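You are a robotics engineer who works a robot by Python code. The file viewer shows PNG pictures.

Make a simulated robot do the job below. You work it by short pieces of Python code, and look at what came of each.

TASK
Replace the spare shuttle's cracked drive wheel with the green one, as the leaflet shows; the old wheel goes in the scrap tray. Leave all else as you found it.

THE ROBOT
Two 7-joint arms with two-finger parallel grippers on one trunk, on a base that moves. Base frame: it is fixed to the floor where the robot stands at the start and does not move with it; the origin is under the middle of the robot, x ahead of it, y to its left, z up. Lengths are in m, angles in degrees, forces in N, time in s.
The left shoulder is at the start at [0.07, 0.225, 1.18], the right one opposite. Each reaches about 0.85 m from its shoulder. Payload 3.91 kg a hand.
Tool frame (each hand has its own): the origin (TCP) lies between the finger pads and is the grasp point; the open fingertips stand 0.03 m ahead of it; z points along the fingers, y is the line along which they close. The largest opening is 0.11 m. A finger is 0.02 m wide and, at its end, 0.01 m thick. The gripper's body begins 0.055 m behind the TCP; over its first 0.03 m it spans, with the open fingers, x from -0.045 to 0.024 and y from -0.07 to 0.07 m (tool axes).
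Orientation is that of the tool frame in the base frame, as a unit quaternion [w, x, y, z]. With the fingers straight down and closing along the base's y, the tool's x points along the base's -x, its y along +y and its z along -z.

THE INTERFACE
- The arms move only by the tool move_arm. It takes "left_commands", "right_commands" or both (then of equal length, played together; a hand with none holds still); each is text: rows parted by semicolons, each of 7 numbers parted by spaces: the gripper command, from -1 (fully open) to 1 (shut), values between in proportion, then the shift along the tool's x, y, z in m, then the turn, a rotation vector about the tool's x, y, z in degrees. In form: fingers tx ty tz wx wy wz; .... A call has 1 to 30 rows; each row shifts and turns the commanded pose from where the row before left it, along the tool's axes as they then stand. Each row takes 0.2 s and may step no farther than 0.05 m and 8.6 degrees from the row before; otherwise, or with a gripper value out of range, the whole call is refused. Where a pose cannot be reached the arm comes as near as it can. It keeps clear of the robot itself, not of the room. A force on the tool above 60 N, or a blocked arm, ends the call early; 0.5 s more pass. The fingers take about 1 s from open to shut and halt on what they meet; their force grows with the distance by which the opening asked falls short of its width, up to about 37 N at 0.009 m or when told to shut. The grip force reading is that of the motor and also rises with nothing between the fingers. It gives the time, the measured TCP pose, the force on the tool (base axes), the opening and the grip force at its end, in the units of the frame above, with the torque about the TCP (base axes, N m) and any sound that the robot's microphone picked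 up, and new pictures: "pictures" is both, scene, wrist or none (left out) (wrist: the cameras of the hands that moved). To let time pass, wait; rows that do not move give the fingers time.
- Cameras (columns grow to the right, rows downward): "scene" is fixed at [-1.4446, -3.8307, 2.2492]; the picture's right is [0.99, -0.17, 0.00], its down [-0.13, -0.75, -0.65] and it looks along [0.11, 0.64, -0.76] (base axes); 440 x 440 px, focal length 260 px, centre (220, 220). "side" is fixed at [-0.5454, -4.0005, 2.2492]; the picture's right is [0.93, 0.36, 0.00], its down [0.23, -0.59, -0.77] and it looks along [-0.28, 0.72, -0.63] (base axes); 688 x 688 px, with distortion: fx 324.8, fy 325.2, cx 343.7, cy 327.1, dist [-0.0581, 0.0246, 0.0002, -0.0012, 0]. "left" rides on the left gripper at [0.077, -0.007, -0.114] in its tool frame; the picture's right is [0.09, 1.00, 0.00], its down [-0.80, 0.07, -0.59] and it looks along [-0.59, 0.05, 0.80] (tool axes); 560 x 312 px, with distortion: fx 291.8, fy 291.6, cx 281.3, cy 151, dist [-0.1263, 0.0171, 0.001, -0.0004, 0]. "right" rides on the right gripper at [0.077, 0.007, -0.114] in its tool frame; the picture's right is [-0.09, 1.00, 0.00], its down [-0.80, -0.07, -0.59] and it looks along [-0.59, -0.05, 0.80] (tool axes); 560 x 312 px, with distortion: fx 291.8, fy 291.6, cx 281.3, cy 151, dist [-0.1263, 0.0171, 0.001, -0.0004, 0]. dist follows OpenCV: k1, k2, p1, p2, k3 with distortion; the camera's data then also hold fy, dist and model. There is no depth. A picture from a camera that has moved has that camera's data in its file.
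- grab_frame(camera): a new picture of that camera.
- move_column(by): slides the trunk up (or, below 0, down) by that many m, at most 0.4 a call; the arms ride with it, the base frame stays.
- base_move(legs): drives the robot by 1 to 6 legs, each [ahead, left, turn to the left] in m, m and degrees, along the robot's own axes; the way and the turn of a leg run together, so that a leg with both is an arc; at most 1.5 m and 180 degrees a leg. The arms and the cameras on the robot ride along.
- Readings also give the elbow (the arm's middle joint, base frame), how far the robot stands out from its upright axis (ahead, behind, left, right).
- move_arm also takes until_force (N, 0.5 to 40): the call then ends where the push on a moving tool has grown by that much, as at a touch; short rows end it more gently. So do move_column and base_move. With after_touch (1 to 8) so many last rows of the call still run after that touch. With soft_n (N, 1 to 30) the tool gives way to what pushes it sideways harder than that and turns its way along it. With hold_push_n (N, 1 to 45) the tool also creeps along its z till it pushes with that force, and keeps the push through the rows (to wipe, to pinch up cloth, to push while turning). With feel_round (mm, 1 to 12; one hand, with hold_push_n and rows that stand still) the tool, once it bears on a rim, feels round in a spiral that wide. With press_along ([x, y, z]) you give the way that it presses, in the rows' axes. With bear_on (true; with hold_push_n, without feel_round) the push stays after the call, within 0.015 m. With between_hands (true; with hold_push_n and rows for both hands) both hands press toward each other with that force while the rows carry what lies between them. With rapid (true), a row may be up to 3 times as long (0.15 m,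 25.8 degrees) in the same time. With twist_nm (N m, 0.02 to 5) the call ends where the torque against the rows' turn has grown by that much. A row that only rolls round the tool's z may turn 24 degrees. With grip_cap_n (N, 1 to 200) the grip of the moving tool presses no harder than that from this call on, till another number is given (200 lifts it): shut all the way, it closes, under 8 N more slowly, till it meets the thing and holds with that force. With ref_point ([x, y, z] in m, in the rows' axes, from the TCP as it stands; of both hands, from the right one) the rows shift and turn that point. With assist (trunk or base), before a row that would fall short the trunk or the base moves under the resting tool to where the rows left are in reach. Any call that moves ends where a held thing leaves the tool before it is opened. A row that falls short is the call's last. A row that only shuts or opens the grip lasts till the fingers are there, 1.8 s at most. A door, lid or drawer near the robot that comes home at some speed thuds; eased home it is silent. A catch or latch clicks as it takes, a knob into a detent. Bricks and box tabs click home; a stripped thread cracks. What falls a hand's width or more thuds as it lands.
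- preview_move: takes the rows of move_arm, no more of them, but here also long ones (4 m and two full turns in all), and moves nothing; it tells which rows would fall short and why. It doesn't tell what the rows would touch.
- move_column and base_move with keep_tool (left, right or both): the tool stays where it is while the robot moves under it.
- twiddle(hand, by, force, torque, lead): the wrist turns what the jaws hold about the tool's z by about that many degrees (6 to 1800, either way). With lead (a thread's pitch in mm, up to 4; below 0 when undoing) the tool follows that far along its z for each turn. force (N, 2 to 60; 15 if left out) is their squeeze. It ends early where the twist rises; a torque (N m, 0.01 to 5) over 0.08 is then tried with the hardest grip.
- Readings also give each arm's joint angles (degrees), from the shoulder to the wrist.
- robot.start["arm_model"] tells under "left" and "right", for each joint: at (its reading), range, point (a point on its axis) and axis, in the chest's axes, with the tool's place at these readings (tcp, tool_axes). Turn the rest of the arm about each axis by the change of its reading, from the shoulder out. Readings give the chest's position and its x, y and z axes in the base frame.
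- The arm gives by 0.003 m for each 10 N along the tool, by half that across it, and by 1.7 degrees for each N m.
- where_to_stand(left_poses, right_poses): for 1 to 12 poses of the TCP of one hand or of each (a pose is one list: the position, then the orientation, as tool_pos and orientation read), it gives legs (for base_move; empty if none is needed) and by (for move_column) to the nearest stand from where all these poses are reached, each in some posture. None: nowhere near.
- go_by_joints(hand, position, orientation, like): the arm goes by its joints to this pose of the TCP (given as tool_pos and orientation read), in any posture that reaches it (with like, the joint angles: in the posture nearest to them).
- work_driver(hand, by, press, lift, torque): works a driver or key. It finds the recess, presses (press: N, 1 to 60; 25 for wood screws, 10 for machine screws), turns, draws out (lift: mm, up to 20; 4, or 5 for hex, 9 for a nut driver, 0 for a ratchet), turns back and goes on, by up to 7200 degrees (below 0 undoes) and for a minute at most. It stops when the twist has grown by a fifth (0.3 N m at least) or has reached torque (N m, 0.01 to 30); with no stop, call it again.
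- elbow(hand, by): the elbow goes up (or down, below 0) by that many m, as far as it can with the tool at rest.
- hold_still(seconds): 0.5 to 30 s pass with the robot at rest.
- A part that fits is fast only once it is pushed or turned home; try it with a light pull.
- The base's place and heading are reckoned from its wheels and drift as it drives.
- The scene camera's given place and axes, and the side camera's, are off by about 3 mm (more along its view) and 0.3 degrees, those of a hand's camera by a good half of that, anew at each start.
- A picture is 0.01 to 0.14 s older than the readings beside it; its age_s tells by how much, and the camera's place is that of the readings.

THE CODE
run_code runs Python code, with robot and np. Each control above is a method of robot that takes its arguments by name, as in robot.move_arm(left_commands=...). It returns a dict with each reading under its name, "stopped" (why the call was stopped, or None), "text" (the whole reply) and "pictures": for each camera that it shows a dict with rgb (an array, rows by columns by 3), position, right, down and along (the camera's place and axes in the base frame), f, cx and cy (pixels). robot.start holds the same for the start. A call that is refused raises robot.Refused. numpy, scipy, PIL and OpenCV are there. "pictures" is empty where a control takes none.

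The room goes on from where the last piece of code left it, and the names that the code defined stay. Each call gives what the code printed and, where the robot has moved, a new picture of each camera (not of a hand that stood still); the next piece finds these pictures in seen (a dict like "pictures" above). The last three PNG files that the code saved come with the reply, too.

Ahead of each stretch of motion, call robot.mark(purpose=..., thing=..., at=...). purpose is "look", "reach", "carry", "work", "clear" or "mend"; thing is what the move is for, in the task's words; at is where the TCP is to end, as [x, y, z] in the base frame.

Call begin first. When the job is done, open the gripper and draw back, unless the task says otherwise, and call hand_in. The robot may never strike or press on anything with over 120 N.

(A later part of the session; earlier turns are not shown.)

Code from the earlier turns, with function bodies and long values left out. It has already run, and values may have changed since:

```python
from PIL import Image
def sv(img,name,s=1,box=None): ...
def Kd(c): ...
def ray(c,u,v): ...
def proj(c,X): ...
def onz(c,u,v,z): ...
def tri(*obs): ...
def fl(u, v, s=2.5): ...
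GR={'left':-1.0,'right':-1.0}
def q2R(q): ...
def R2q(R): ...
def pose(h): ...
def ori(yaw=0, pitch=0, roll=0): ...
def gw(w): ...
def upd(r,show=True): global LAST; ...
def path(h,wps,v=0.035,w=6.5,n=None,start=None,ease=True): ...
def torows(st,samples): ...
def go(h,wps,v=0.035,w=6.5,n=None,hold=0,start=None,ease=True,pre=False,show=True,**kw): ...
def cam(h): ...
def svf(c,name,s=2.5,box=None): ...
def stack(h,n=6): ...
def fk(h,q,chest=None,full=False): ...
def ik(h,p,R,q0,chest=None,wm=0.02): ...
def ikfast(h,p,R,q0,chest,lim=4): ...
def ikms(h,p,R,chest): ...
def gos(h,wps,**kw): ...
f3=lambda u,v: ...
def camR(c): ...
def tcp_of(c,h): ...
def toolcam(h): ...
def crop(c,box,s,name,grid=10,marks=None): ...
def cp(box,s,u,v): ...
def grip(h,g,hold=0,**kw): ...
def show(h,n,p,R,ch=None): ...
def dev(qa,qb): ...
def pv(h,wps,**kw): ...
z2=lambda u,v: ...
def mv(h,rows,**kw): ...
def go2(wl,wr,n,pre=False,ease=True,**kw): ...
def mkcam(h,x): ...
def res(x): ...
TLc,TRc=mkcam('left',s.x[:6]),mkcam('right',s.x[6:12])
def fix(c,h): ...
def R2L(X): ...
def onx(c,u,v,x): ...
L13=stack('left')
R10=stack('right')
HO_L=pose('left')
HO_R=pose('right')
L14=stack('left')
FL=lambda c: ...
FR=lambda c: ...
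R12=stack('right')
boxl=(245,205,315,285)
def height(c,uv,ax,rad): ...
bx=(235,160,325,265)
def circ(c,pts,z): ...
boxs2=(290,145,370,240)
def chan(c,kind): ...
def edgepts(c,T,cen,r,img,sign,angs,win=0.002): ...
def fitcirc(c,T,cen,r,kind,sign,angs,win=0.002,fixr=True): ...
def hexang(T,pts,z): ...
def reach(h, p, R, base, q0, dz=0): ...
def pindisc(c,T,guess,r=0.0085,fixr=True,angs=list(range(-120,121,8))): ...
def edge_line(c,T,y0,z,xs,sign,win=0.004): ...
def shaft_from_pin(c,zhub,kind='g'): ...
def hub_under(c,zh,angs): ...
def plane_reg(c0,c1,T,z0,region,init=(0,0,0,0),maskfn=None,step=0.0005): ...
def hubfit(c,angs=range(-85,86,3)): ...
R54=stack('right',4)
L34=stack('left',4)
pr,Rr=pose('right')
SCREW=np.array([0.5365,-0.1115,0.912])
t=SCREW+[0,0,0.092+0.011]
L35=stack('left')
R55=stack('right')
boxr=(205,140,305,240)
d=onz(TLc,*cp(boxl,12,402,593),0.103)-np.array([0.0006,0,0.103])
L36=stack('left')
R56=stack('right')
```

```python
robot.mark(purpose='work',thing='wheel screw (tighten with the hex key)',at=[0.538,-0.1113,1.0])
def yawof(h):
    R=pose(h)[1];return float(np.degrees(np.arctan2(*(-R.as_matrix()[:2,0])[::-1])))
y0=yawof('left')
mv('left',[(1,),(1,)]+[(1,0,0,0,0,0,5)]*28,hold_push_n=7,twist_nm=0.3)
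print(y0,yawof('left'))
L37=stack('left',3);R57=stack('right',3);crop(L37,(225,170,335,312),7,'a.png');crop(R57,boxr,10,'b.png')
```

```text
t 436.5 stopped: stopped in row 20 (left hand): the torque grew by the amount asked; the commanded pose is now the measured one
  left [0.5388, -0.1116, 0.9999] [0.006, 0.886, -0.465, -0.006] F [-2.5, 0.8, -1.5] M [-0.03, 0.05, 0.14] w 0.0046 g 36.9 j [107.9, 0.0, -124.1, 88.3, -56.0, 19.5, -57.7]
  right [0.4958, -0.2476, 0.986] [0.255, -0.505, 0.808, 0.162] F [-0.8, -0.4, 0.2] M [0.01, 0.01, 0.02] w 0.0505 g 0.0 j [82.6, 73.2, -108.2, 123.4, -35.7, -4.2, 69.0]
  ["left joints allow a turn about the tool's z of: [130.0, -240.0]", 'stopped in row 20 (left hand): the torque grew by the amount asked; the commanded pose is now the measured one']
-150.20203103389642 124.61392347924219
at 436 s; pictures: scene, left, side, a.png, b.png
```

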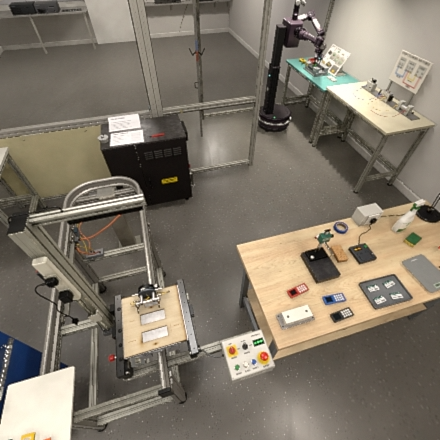

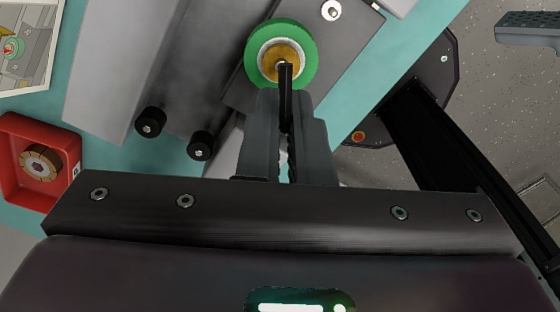

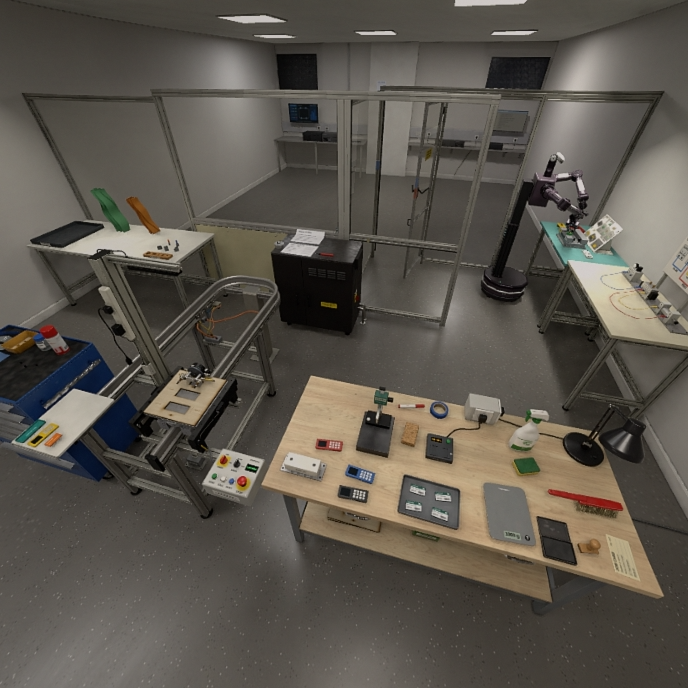

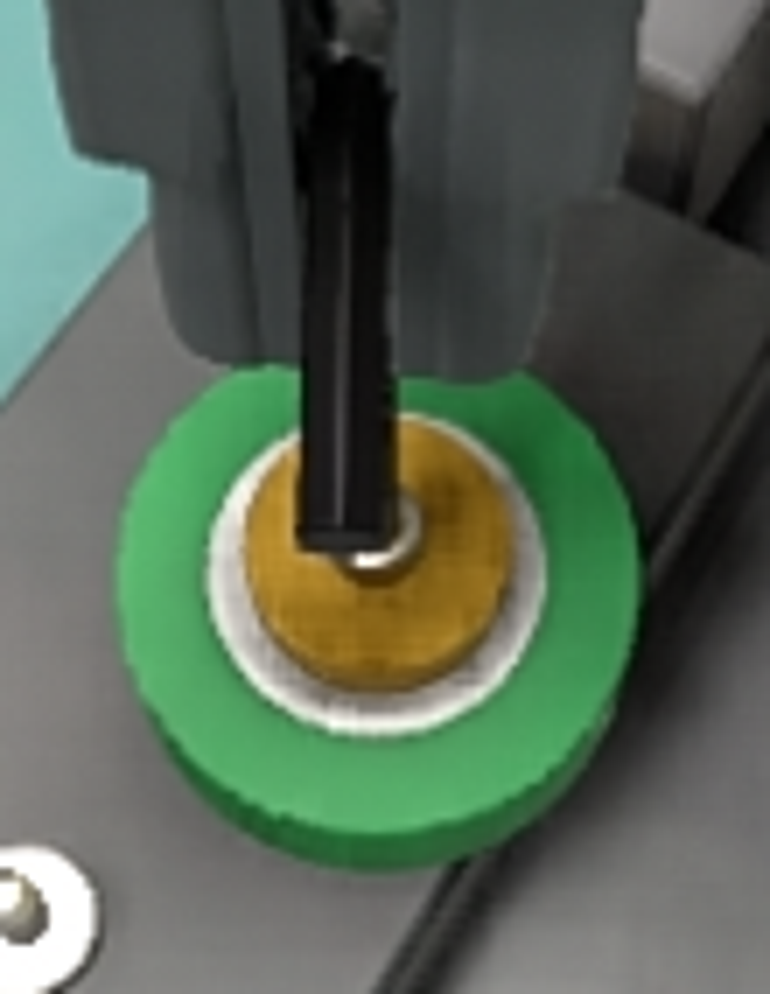

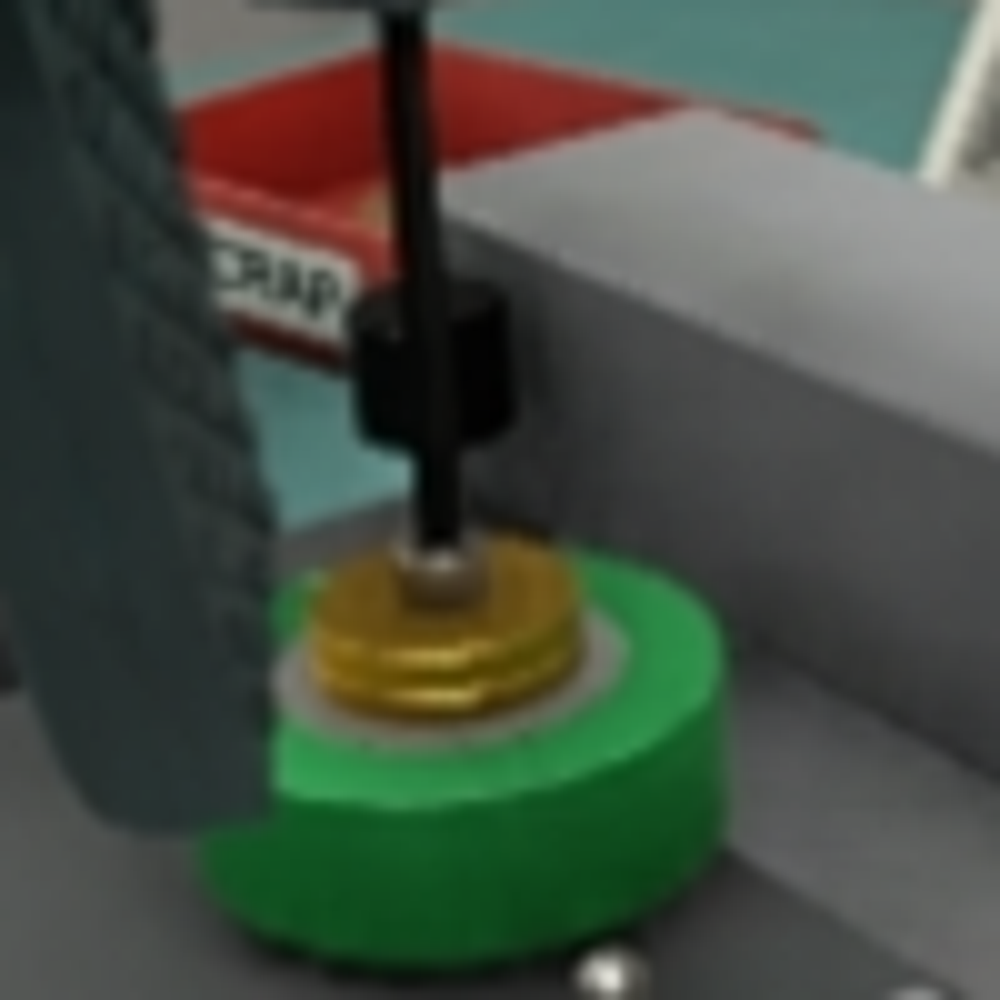

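```python
import inspect
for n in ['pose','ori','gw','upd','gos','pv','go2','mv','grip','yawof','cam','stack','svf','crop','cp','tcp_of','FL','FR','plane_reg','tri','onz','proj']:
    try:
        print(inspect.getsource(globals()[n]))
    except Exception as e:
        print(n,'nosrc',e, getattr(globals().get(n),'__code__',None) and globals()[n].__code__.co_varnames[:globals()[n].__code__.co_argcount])
print(pose('left'),pose('right'),GR)
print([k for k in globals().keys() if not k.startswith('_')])
```

```text
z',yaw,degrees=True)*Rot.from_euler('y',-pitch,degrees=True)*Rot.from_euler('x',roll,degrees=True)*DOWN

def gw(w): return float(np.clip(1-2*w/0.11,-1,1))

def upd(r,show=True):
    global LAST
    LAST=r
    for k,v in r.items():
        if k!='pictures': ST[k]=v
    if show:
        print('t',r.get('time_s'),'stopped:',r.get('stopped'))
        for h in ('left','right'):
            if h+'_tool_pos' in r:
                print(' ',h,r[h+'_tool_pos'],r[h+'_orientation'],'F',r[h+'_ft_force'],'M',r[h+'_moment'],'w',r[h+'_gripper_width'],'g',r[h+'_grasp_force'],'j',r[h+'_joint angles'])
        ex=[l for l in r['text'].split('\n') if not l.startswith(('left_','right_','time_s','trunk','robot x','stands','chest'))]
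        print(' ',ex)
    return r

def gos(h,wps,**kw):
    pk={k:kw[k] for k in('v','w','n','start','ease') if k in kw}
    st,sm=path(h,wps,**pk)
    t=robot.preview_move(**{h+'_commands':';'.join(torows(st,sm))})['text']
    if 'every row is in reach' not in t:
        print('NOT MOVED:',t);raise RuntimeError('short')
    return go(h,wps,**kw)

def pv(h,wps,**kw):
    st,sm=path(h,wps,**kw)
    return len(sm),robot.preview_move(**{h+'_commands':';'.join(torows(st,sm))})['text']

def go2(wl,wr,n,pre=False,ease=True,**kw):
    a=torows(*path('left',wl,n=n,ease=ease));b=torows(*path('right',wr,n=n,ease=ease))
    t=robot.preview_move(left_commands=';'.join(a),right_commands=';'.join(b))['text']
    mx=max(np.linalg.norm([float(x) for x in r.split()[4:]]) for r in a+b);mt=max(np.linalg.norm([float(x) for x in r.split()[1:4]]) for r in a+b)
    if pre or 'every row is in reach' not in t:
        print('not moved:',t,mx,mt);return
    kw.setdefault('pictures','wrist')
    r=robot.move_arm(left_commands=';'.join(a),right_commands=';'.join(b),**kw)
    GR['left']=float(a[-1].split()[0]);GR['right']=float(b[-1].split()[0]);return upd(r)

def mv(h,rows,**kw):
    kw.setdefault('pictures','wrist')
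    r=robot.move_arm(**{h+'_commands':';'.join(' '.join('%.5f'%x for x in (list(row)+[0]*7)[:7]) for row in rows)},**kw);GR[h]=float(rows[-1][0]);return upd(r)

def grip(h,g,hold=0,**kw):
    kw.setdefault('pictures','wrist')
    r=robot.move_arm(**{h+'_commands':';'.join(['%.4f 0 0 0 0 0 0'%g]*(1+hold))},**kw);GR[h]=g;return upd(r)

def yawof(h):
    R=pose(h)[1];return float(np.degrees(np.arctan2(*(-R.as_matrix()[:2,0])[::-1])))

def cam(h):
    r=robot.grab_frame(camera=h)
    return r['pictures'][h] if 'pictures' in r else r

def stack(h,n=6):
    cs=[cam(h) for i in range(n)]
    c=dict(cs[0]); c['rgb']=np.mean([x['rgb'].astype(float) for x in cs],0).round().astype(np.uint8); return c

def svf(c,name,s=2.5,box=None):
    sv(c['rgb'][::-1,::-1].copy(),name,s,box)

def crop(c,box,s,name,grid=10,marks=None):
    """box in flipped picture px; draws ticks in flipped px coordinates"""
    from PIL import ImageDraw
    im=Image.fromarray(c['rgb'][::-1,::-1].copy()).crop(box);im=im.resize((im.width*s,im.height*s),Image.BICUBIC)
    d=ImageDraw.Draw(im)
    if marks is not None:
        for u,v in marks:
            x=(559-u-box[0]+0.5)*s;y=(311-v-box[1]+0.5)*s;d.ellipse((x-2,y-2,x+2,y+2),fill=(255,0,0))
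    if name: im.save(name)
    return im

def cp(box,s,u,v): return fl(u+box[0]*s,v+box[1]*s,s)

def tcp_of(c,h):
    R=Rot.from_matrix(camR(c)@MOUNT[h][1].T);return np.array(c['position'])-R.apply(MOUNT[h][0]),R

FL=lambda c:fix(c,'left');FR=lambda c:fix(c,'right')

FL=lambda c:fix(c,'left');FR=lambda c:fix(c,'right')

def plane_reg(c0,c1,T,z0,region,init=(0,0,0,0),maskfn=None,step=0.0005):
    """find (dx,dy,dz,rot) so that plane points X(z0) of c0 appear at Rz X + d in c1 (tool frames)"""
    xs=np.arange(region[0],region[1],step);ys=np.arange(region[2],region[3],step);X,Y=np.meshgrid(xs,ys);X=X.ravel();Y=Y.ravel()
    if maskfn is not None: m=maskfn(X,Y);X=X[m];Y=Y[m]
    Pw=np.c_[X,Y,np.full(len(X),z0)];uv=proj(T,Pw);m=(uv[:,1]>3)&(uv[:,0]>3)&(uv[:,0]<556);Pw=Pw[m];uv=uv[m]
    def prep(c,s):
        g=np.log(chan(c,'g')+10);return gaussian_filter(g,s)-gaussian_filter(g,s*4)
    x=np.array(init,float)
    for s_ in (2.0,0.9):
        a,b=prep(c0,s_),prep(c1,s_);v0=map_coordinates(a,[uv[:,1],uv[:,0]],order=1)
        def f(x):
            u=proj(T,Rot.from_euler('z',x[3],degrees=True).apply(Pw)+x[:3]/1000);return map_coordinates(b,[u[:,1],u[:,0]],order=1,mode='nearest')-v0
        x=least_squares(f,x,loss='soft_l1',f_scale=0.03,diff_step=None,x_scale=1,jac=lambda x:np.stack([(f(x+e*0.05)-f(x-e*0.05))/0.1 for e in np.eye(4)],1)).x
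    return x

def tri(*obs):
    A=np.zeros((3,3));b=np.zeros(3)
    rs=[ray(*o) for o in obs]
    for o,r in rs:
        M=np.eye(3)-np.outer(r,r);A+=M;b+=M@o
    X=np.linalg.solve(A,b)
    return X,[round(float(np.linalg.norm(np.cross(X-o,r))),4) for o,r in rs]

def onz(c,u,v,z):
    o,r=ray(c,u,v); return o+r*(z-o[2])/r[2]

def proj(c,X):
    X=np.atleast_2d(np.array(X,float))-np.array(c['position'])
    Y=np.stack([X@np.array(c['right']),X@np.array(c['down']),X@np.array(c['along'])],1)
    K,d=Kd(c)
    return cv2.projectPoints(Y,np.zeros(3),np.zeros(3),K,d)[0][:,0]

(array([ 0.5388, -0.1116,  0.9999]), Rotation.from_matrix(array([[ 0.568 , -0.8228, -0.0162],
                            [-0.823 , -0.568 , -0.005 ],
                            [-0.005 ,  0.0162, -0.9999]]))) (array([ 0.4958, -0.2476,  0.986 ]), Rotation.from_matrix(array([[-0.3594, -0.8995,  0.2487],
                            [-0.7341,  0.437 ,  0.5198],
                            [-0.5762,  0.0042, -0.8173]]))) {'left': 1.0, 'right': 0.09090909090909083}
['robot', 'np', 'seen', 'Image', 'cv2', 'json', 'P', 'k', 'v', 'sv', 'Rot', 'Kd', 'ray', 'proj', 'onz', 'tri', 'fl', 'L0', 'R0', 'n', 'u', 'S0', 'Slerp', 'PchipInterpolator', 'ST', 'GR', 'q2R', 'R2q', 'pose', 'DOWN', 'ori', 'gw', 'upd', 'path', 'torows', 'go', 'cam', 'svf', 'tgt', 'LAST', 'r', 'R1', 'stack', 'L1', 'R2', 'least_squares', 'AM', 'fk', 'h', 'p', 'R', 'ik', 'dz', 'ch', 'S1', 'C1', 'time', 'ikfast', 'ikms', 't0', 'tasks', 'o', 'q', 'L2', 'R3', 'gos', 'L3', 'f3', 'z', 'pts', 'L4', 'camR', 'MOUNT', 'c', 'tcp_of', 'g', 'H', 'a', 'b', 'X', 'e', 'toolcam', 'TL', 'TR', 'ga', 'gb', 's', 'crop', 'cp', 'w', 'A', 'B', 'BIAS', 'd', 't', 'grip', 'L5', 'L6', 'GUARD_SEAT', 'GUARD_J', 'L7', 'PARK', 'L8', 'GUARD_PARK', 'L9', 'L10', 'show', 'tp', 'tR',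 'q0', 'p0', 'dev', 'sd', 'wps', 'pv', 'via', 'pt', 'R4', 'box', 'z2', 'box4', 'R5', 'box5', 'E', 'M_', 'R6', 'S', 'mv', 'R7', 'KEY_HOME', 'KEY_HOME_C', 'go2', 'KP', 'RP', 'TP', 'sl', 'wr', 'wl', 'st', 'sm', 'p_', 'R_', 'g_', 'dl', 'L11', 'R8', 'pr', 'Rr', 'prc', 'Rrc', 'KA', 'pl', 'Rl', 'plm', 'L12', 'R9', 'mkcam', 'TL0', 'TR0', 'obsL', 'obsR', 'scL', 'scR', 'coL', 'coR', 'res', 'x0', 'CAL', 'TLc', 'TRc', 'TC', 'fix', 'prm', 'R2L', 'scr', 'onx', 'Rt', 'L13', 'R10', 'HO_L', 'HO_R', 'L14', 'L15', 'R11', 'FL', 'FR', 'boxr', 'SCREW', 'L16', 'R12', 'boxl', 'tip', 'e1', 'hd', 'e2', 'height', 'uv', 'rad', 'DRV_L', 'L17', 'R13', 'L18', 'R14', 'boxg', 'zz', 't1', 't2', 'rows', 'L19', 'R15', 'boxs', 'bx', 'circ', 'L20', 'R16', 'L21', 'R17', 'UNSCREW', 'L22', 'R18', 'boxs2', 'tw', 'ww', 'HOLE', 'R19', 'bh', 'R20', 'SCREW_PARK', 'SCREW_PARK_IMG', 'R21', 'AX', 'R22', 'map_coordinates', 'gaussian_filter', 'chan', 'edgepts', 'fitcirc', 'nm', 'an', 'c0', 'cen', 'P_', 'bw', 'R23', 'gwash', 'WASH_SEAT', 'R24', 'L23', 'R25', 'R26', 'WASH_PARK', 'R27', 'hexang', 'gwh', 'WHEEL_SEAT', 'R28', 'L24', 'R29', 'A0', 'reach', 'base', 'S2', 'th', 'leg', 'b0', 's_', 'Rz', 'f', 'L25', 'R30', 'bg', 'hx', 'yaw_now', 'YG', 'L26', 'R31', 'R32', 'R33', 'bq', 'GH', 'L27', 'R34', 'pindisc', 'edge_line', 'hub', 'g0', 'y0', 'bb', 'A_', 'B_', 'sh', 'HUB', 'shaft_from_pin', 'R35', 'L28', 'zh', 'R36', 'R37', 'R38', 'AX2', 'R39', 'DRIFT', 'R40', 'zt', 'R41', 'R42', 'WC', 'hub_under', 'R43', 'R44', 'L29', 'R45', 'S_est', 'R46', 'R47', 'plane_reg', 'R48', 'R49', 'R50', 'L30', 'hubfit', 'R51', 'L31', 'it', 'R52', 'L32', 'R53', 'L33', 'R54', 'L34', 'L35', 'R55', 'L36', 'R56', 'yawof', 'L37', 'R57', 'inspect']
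at 436 s; pictures: none, as the robot has not moved
```

```python
L38=stack('left');R58=stack('right')
svf(L38,'a.png',2); svf(R58,'b.png',2); crop(R58,boxr,6,'c.png')
print(boxr); print(LAST['text'])
```

```text
(205, 140, 305, 240)
time_s: 436.5
left_tool_pos: [0.5388, -0.1116, 0.9999]
left_orientation: [0.006, 0.886, -0.465, -0.006]
left_ft_force: [-2.5, 0.8, -1.5]
left_moment: [-0.03, 0.05, 0.14]
left_gripper_width: 0.0046
left_grasp_force: 36.9
left_joint angles: [107.9, 0.0, -124.1, 88.3, -56.0, 19.5, -57.7]
left_elbow: [0.4318, 0.1251, 1.4059]
right_tool_pos: [0.4958, -0.2476, 0.986]
right_orientation: [0.255, -0.505, 0.808, 0.162]
right_ft_force: [-0.8, -0.4, 0.2]
right_moment: [0.01, 0.01, 0.02]
right_gripper_width: 0.0505
right_grasp_force: 0.0
right_joint angles: [82.6, 73.2, -108.2, 123.4, -35.7, -4.2, 69.0]
right_elbow: [0.2586, -0.5928, 1.307]
left joints allow a turn about the tool's z of: [130.0, -240.0]
trunk travel left (down, up): [-0.819, 0.121]
robot x, y, heading: [0.0779, -0.0919, 0.8]
stands out: [0.536, 0.265, 0.289, 0.58]
chest position: [0.0806, -0.0917, 1.3235]
chest axes: [[0.9998, 0.0186, -0.0038], [-0.0185, 0.9998, 0.0016], [0.0039, -0.0016, 1.0]]
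stopped in row 20 (left hand): the torque grew by the amount asked; the commanded pose is now the measured one
at 436 s; pictures: a.png, b.png, c.png
```

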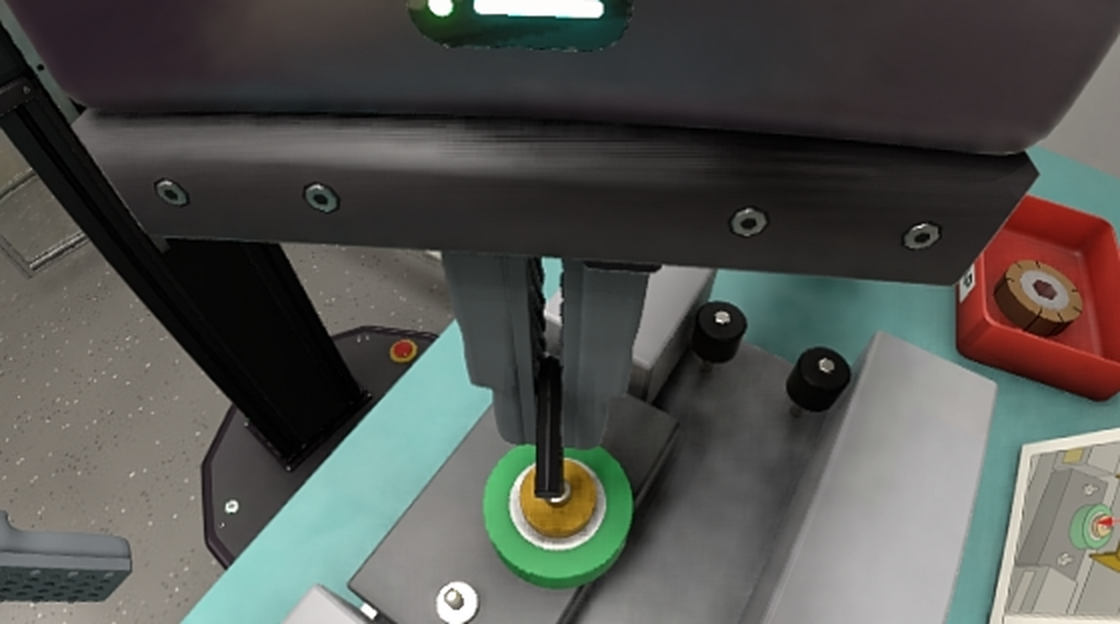

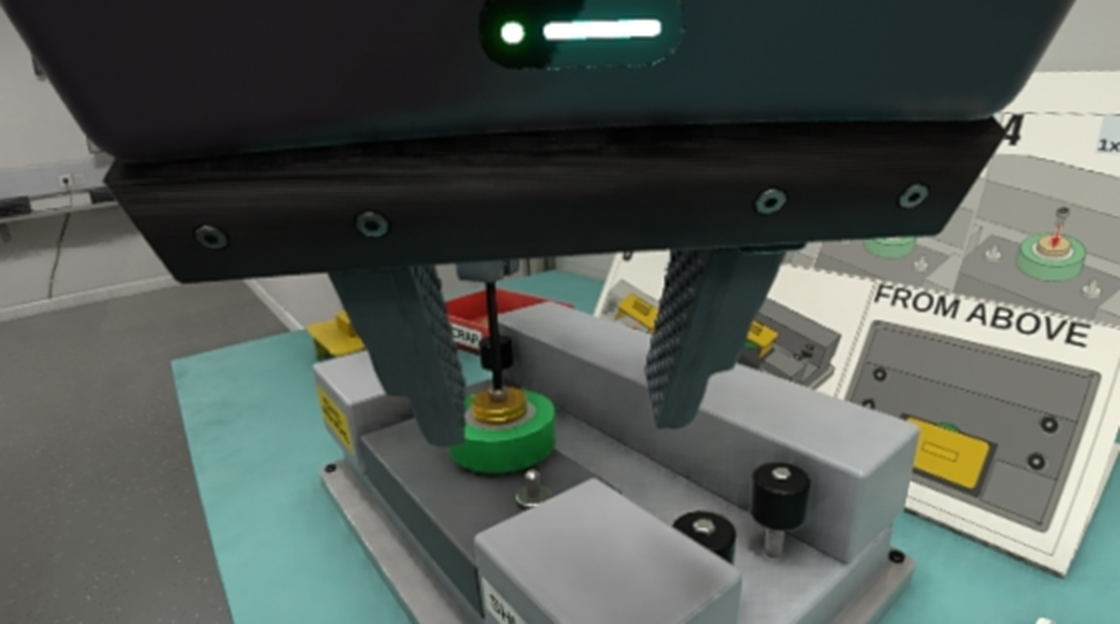

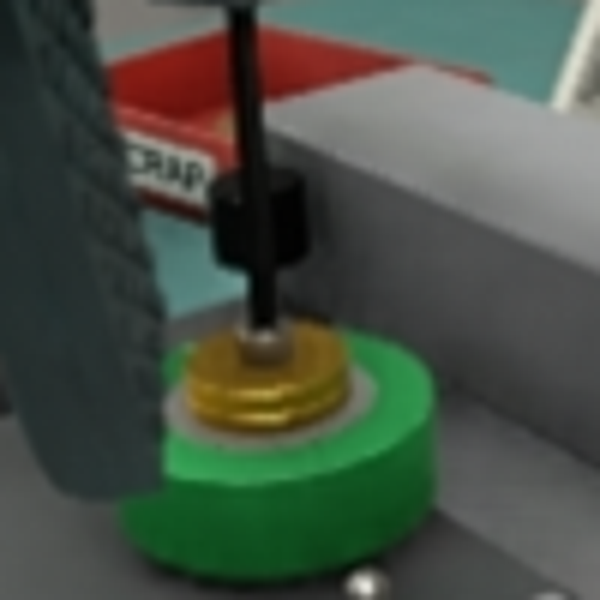

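```python
robot.mark(purpose='work',thing='socket screw',at=[0.5388,-0.1116,0.9999])
y0=yawof('left')
r=mv('left',[(1,0,0,0,0,0,1.5)]*10,hold_push_n=7,twist_nm=0.28)
print(y0,yawof('left'))
L39=stack('left');R59=stack('right')
svf(L39,'a.png',2); crop(R59,boxr,6,'c.png')
```

```text
t 440.1 stopped: None
  left [0.5365, -0.1123, 0.9993] [0.007, 0.821, -0.571, -0.004] F [-2.9, 0.5, 6.1] M [-0.07, 0.08, 0.34] w 0.0048 g 36.5 j [109.5, -1.2, -126.3, 88.6, -53.1, 21.0, -70.5]
  right [0.4953, -0.2475, 0.9862] [0.255, -0.505, 0.808, 0.162] F [-0.3, 0.1, -0.2] M [0.01, 0.0, -0.01] w 0.0505 g 0.1 j [82.6, 73.1, -108.2, 123.3, -35.7, -4.1, 68.9]
  ["left joints allow a turn about the tool's z of: [110.0, -260.0]"]
124.61392347924219 110.36394704095541
at 440 s; pictures: scene, left, side, a.png, c.png
```

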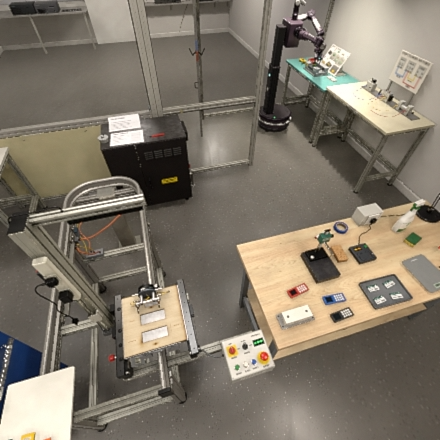

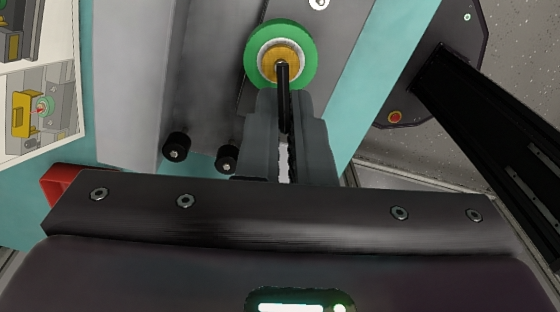

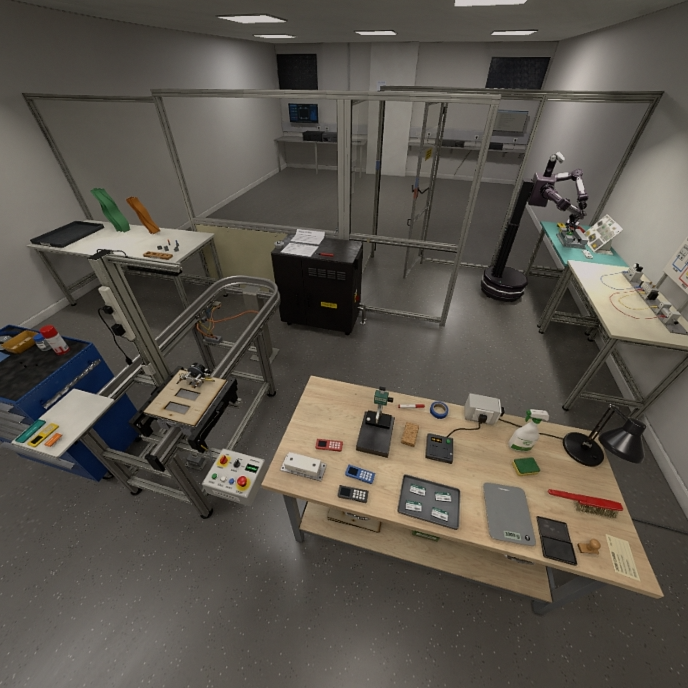

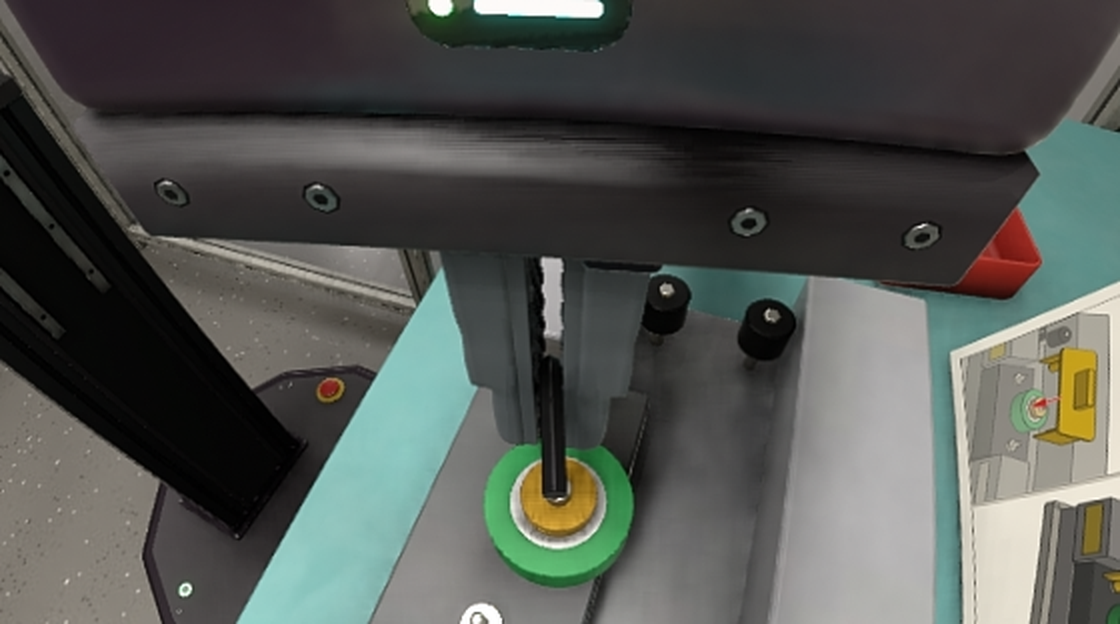

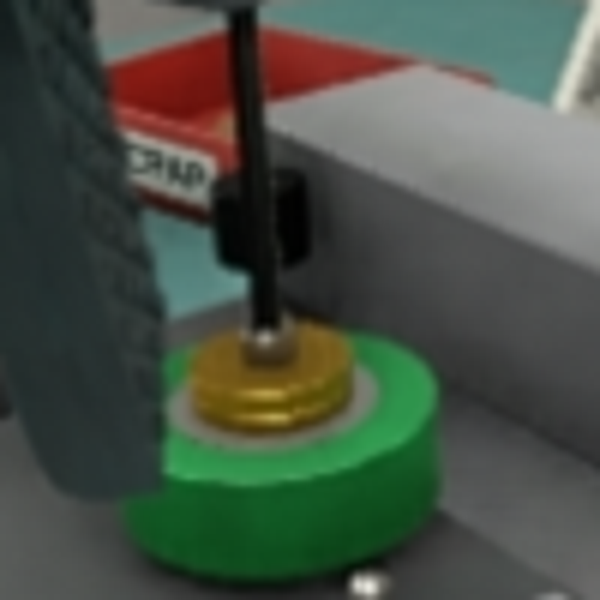

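```python
y0=yawof('left')
r=mv('left',[(1,0,0,0,0,0,1.5)]*14,hold_push_n=7,twist_nm=0.18)
print(y0,yawof('left'))
L40=stack('left');R60=stack('right')
ims=[crop(c,(245,150,315,270),5,None) for c in (L14,L38,L39,L40)]
Image.fromarray(np.hstack([np.array(i) for i in ims])).save('a.png'); crop(R60,boxr,6,'c.png')
```

```text
t 443.2 stopped: None
  left [0.5369, -0.112, 0.9991] [-0.011, -0.703, 0.711, 0.001] F [-1.2, 0.8, 7.9] M [-0.07, 0.29, 0.41] w 0.0071 g 37.4 j [112.0, -2.6, -129.7, 89.5, -48.4, 23.0, -89.0]
  right [0.4951, -0.2488, 0.9867] [0.255, -0.505, 0.809, 0.161] F [-0.2, 0.7, 0.2] M [0.03, 0.0, 0.01] w 0.0505 g 0.1 j [82.6, 73.1, -108.3, 123.4, -35.7, -4.2, 68.9]
  ["left joints allow a turn about the tool's z of: [90.0, -280.0]"]
110.36394704095541 89.35857229963959
at 443 s; pictures: scene, left, side, a.png, c.png
```

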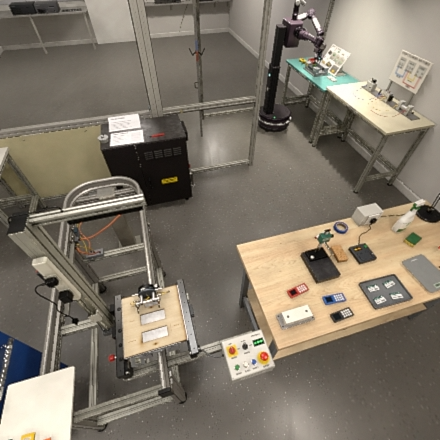

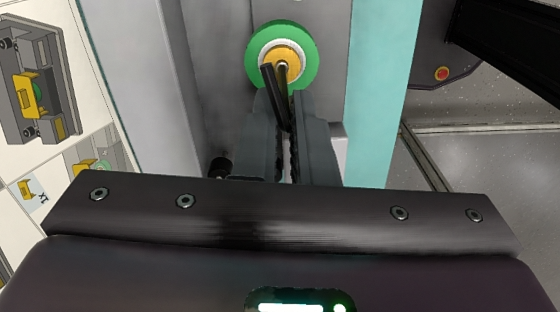

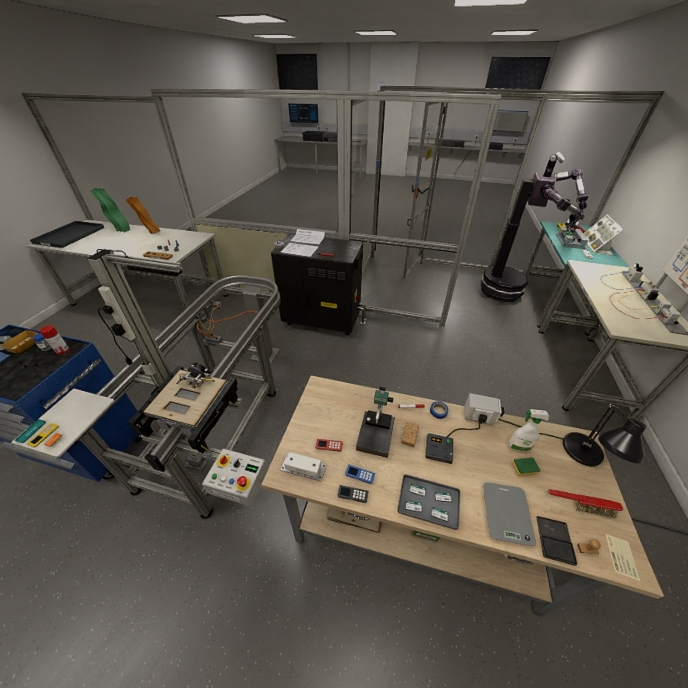

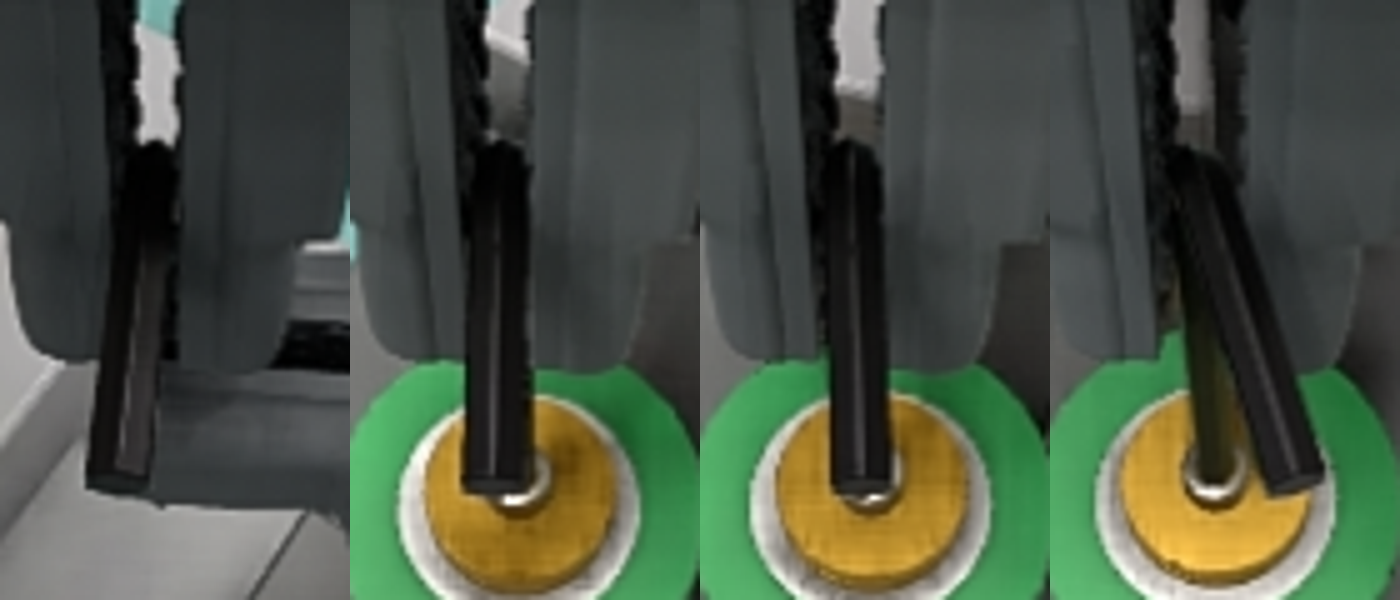

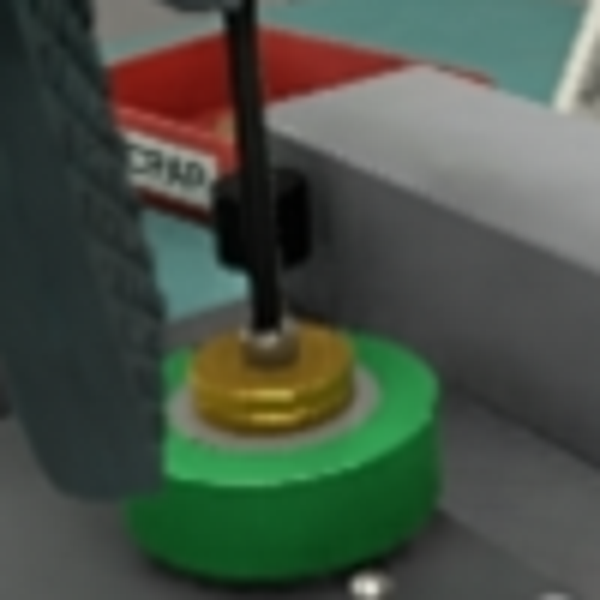

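```python
robot.mark(purpose='clear',thing='hex key',at=[0.537,-0.112,1.0])
y0=yawof('left')
r=mv('left',[(1,0,0,0,0,0,-2.5)]*6+[(1,0,0,-0.0005,0,0,-1.5)]*2,twist_nm=0.47)
print(y0,yawof('left'))
L41=stack('left')
ims=[crop(c,(245,150,315,270),5,None) for c in (L14,L39,L40,L41)]
Image.fromarray(np.hstack([np.array(i) for i in ims])).save('a.png')
```

```text
t 445.1 stopped: None
  left [0.5366, -0.112, 0.999] [0.005, 0.803, -0.596, -0.003] F [-2.4, 2.7, 6.4] M [-0.02, 0.16, 0.2] w 0.0043 g 37.5 j [109.7, -1.4, -126.6, 88.7, -53.0, 20.9, -73.7]
  right [0.4953, -0.2486, 0.9866] [0.255, -0.505, 0.808, 0.162] F [-0.1, -0.8, 0.9] M [0.01, -0.02, -0.01] w 0.0505 g 0.1 j [82.6, 73.1, -108.2, 123.3, -35.7, -4.1, 68.9]
  ["left joints allow a turn about the tool's z of: [110.0, -260.0]"]
89.35857229963959 106.83353739784145
at 445 s; pictures: scene, left, side, a.png
```

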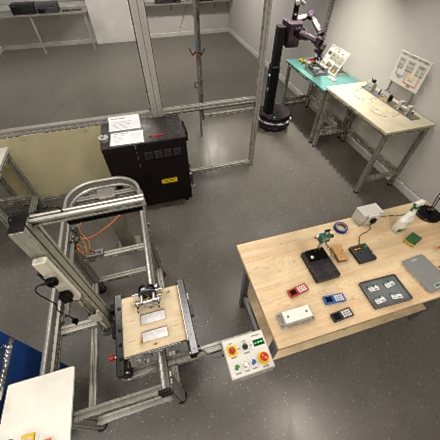

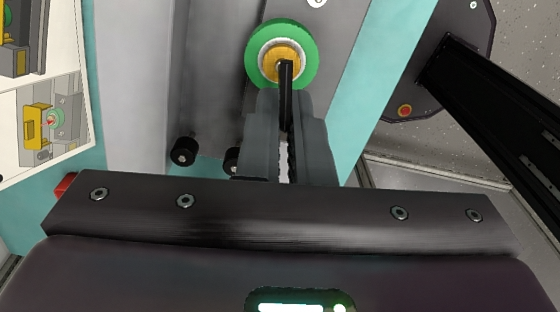

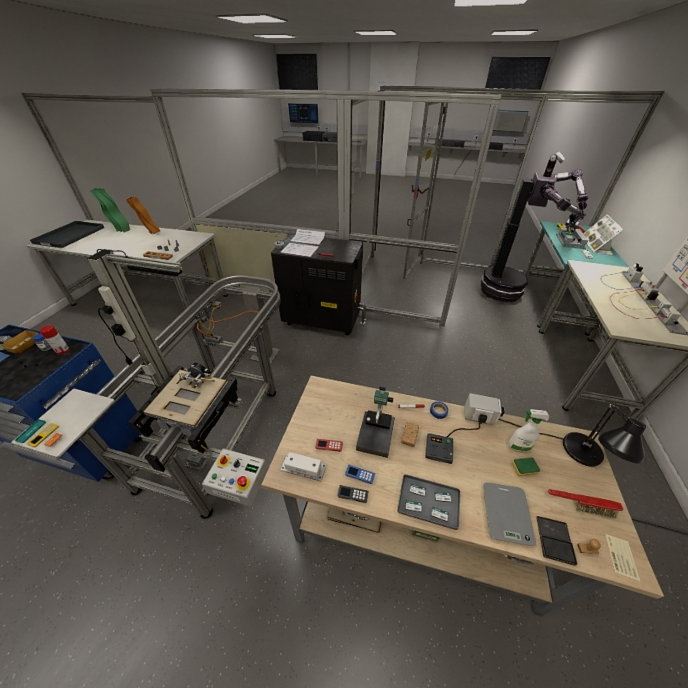

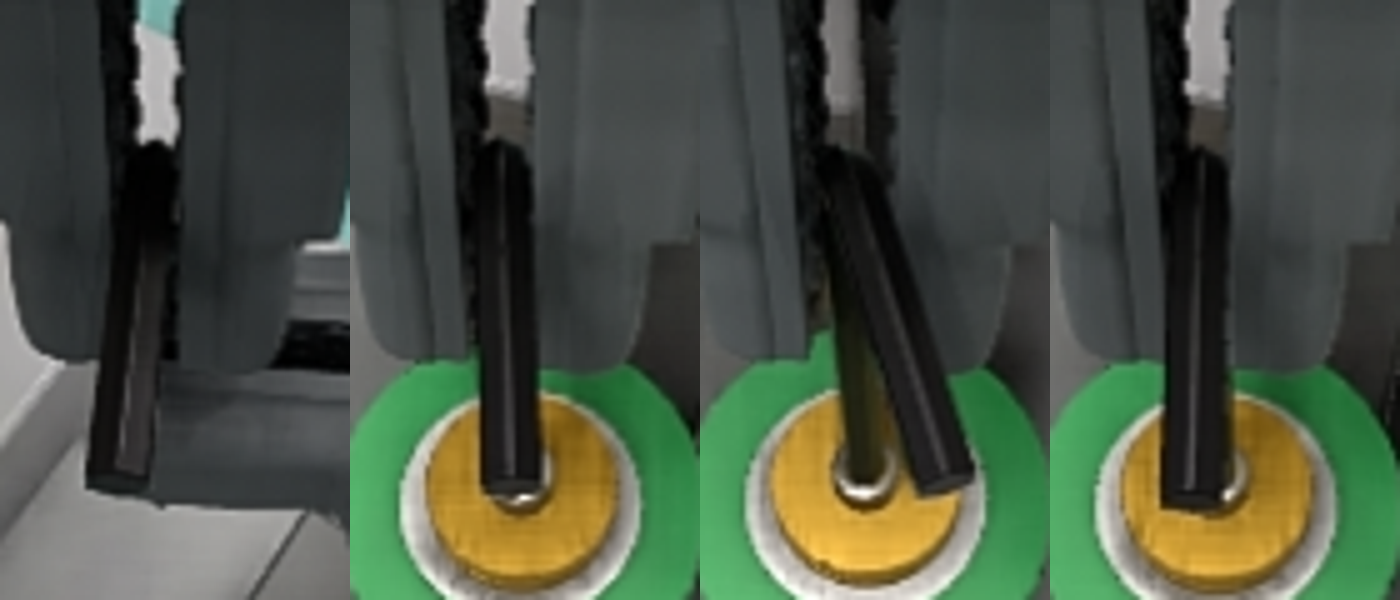

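```python
robot.mark(purpose='clear',thing='hex key',at=[0.5366,-0.112,1.02])
r=mv('left',[(1,0,0,-0.001,0,0,-2),(1,0,0,-0.0015,0,0,-2),(1,0,0,-0.003,0,0,0),(1,0,0,-0.005,0,0,0),(1,0,0,-0.006,0,0,0),(1,0,0,-0.006,0,0,0)],pictures='none')
R61=stack('right',3);crop(R61,boxr,6,'c.png')
assert r['stopped'] is None and abs(r['left_ft_force'][2])<3
pre=HO_R[0]-0.042*HO_R[1].as_matrix()[:,2]
wl=[((0.547,-0.117,1.058),ori(176),1),((0.558,-0.124,1.082),ori(241),1),(HO_L[0],ori(-55),1)]
wr=[((0.497,-0.215,1.018),ori(50,62),gw(0.035)),(pre,ori(35,90),gw(0.022))]
go2(wl,wr,30,pre=True)
```

```text
t 446.6 stopped: None
  left [0.5373, -0.1125, 1.0192] [0.006, 0.821, -0.571, -0.005] F [-0.5, -0.1, 0.3] M [0.0, 0.0, 0.01] w 0.0042 g 37.4 j [111.6, -0.2, -124.4, 89.8, -55.3, 22.3, -70.6]
  right [0.4963, -0.2477, 0.9852] [0.255, -0.505, 0.808, 0.162] F [0.2, -0.3, -0.5] M [-0.02, 0.03, -0.01] w 0.0505 g 0.2 j [82.6, 73.2, -108.2, 123.5, -35.7, -4.2, 68.9]
  ["left joints allow a turn about the tool's z of: [120.0, -250.0]"]
not moved: every row is in reach 7.941 0.0040710932192716985
at 447 s; pictures: scene, left, side, c.png
```

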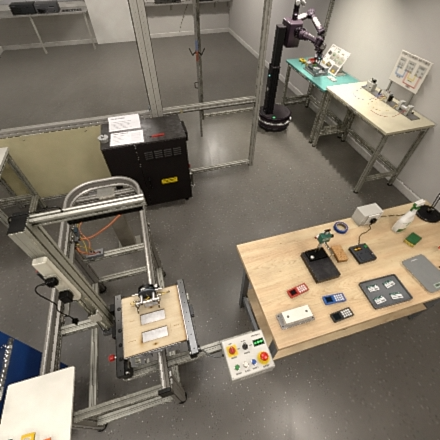

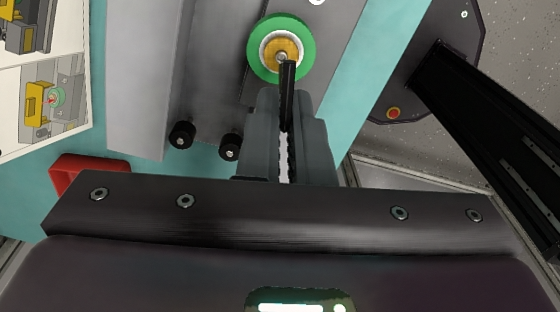

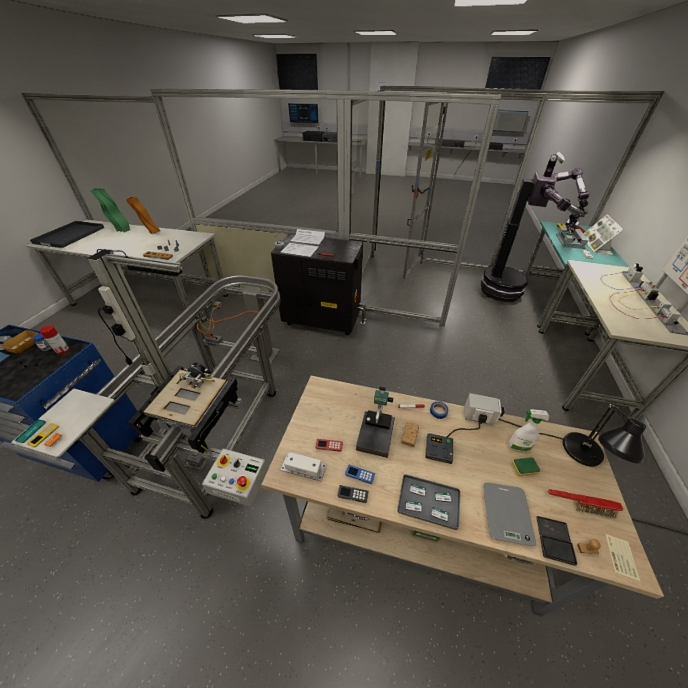

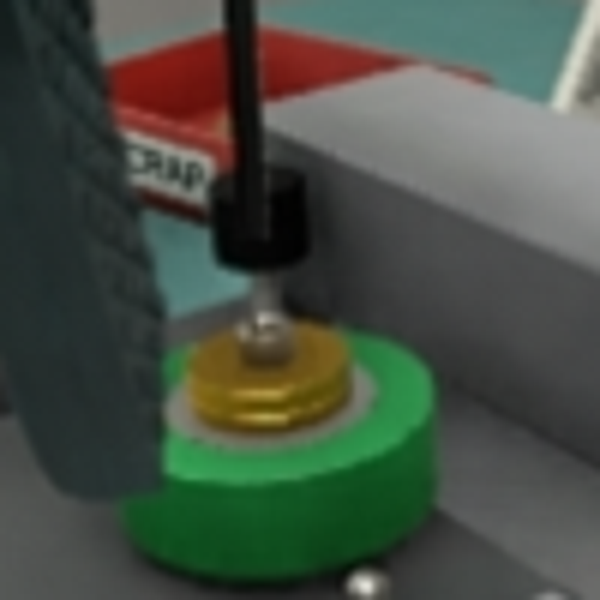

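```python
ims=[crop(c,boxr,6,None) for c in (R12,R61)]
Image.fromarray(np.hstack([np.array(i) for i in ims])).save('a.png')
print(tcp_of(R12,'right')[0],tcp_of(R61,'right')[0])
robot.mark(purpose='carry',thing='hex key',at=list(map(float,HO_L[0])))
r=go2(wl,wr,30)
L42=stack('left');R62=stack('right')
Image.fromarray(np.vstack([np.hstack([c['rgb'][::-1,::-1] for c in (L13,R10)]),np.hstack([c['rgb'][::-1,::-1] for c in (L42,R62)])])).save('b.png')
svf(R62,'c.png',2.5)
```

```text
[ 0.4948 -0.2522  0.9846] [ 0.4951 -0.2477  0.9871]
t 453.8 stopped: None
  left [0.5633, -0.126, 1.091] [0.0, 0.461, 0.887, 0.002] F [0.9, -0.1, -0.5] M [0.01, 0.0, -0.01] w 0.0042 g 37.7 j [110.4, 0.7, -111.2, 81.0, -72.5, 23.0, 114.0]
  right [0.5091, -0.1689, 1.0415] [0.675, -0.212, 0.674, 0.211] F [-0.4, -0.6, -0.3] M [0.01, 0.04, 0.01] w 0.0226 g 0.1 j [47.8, 57.9, -115.7, 121.3, 59.9, -7.5, 41.7]
  ["left joints allow a turn about the tool's z of: [200.0, -60.0]", "right joints allow a turn about the tool's z of: [130.0, -220.0]"]
at 454 s; pictures: scene, right, left, side, a.png, b.png, c.png
```

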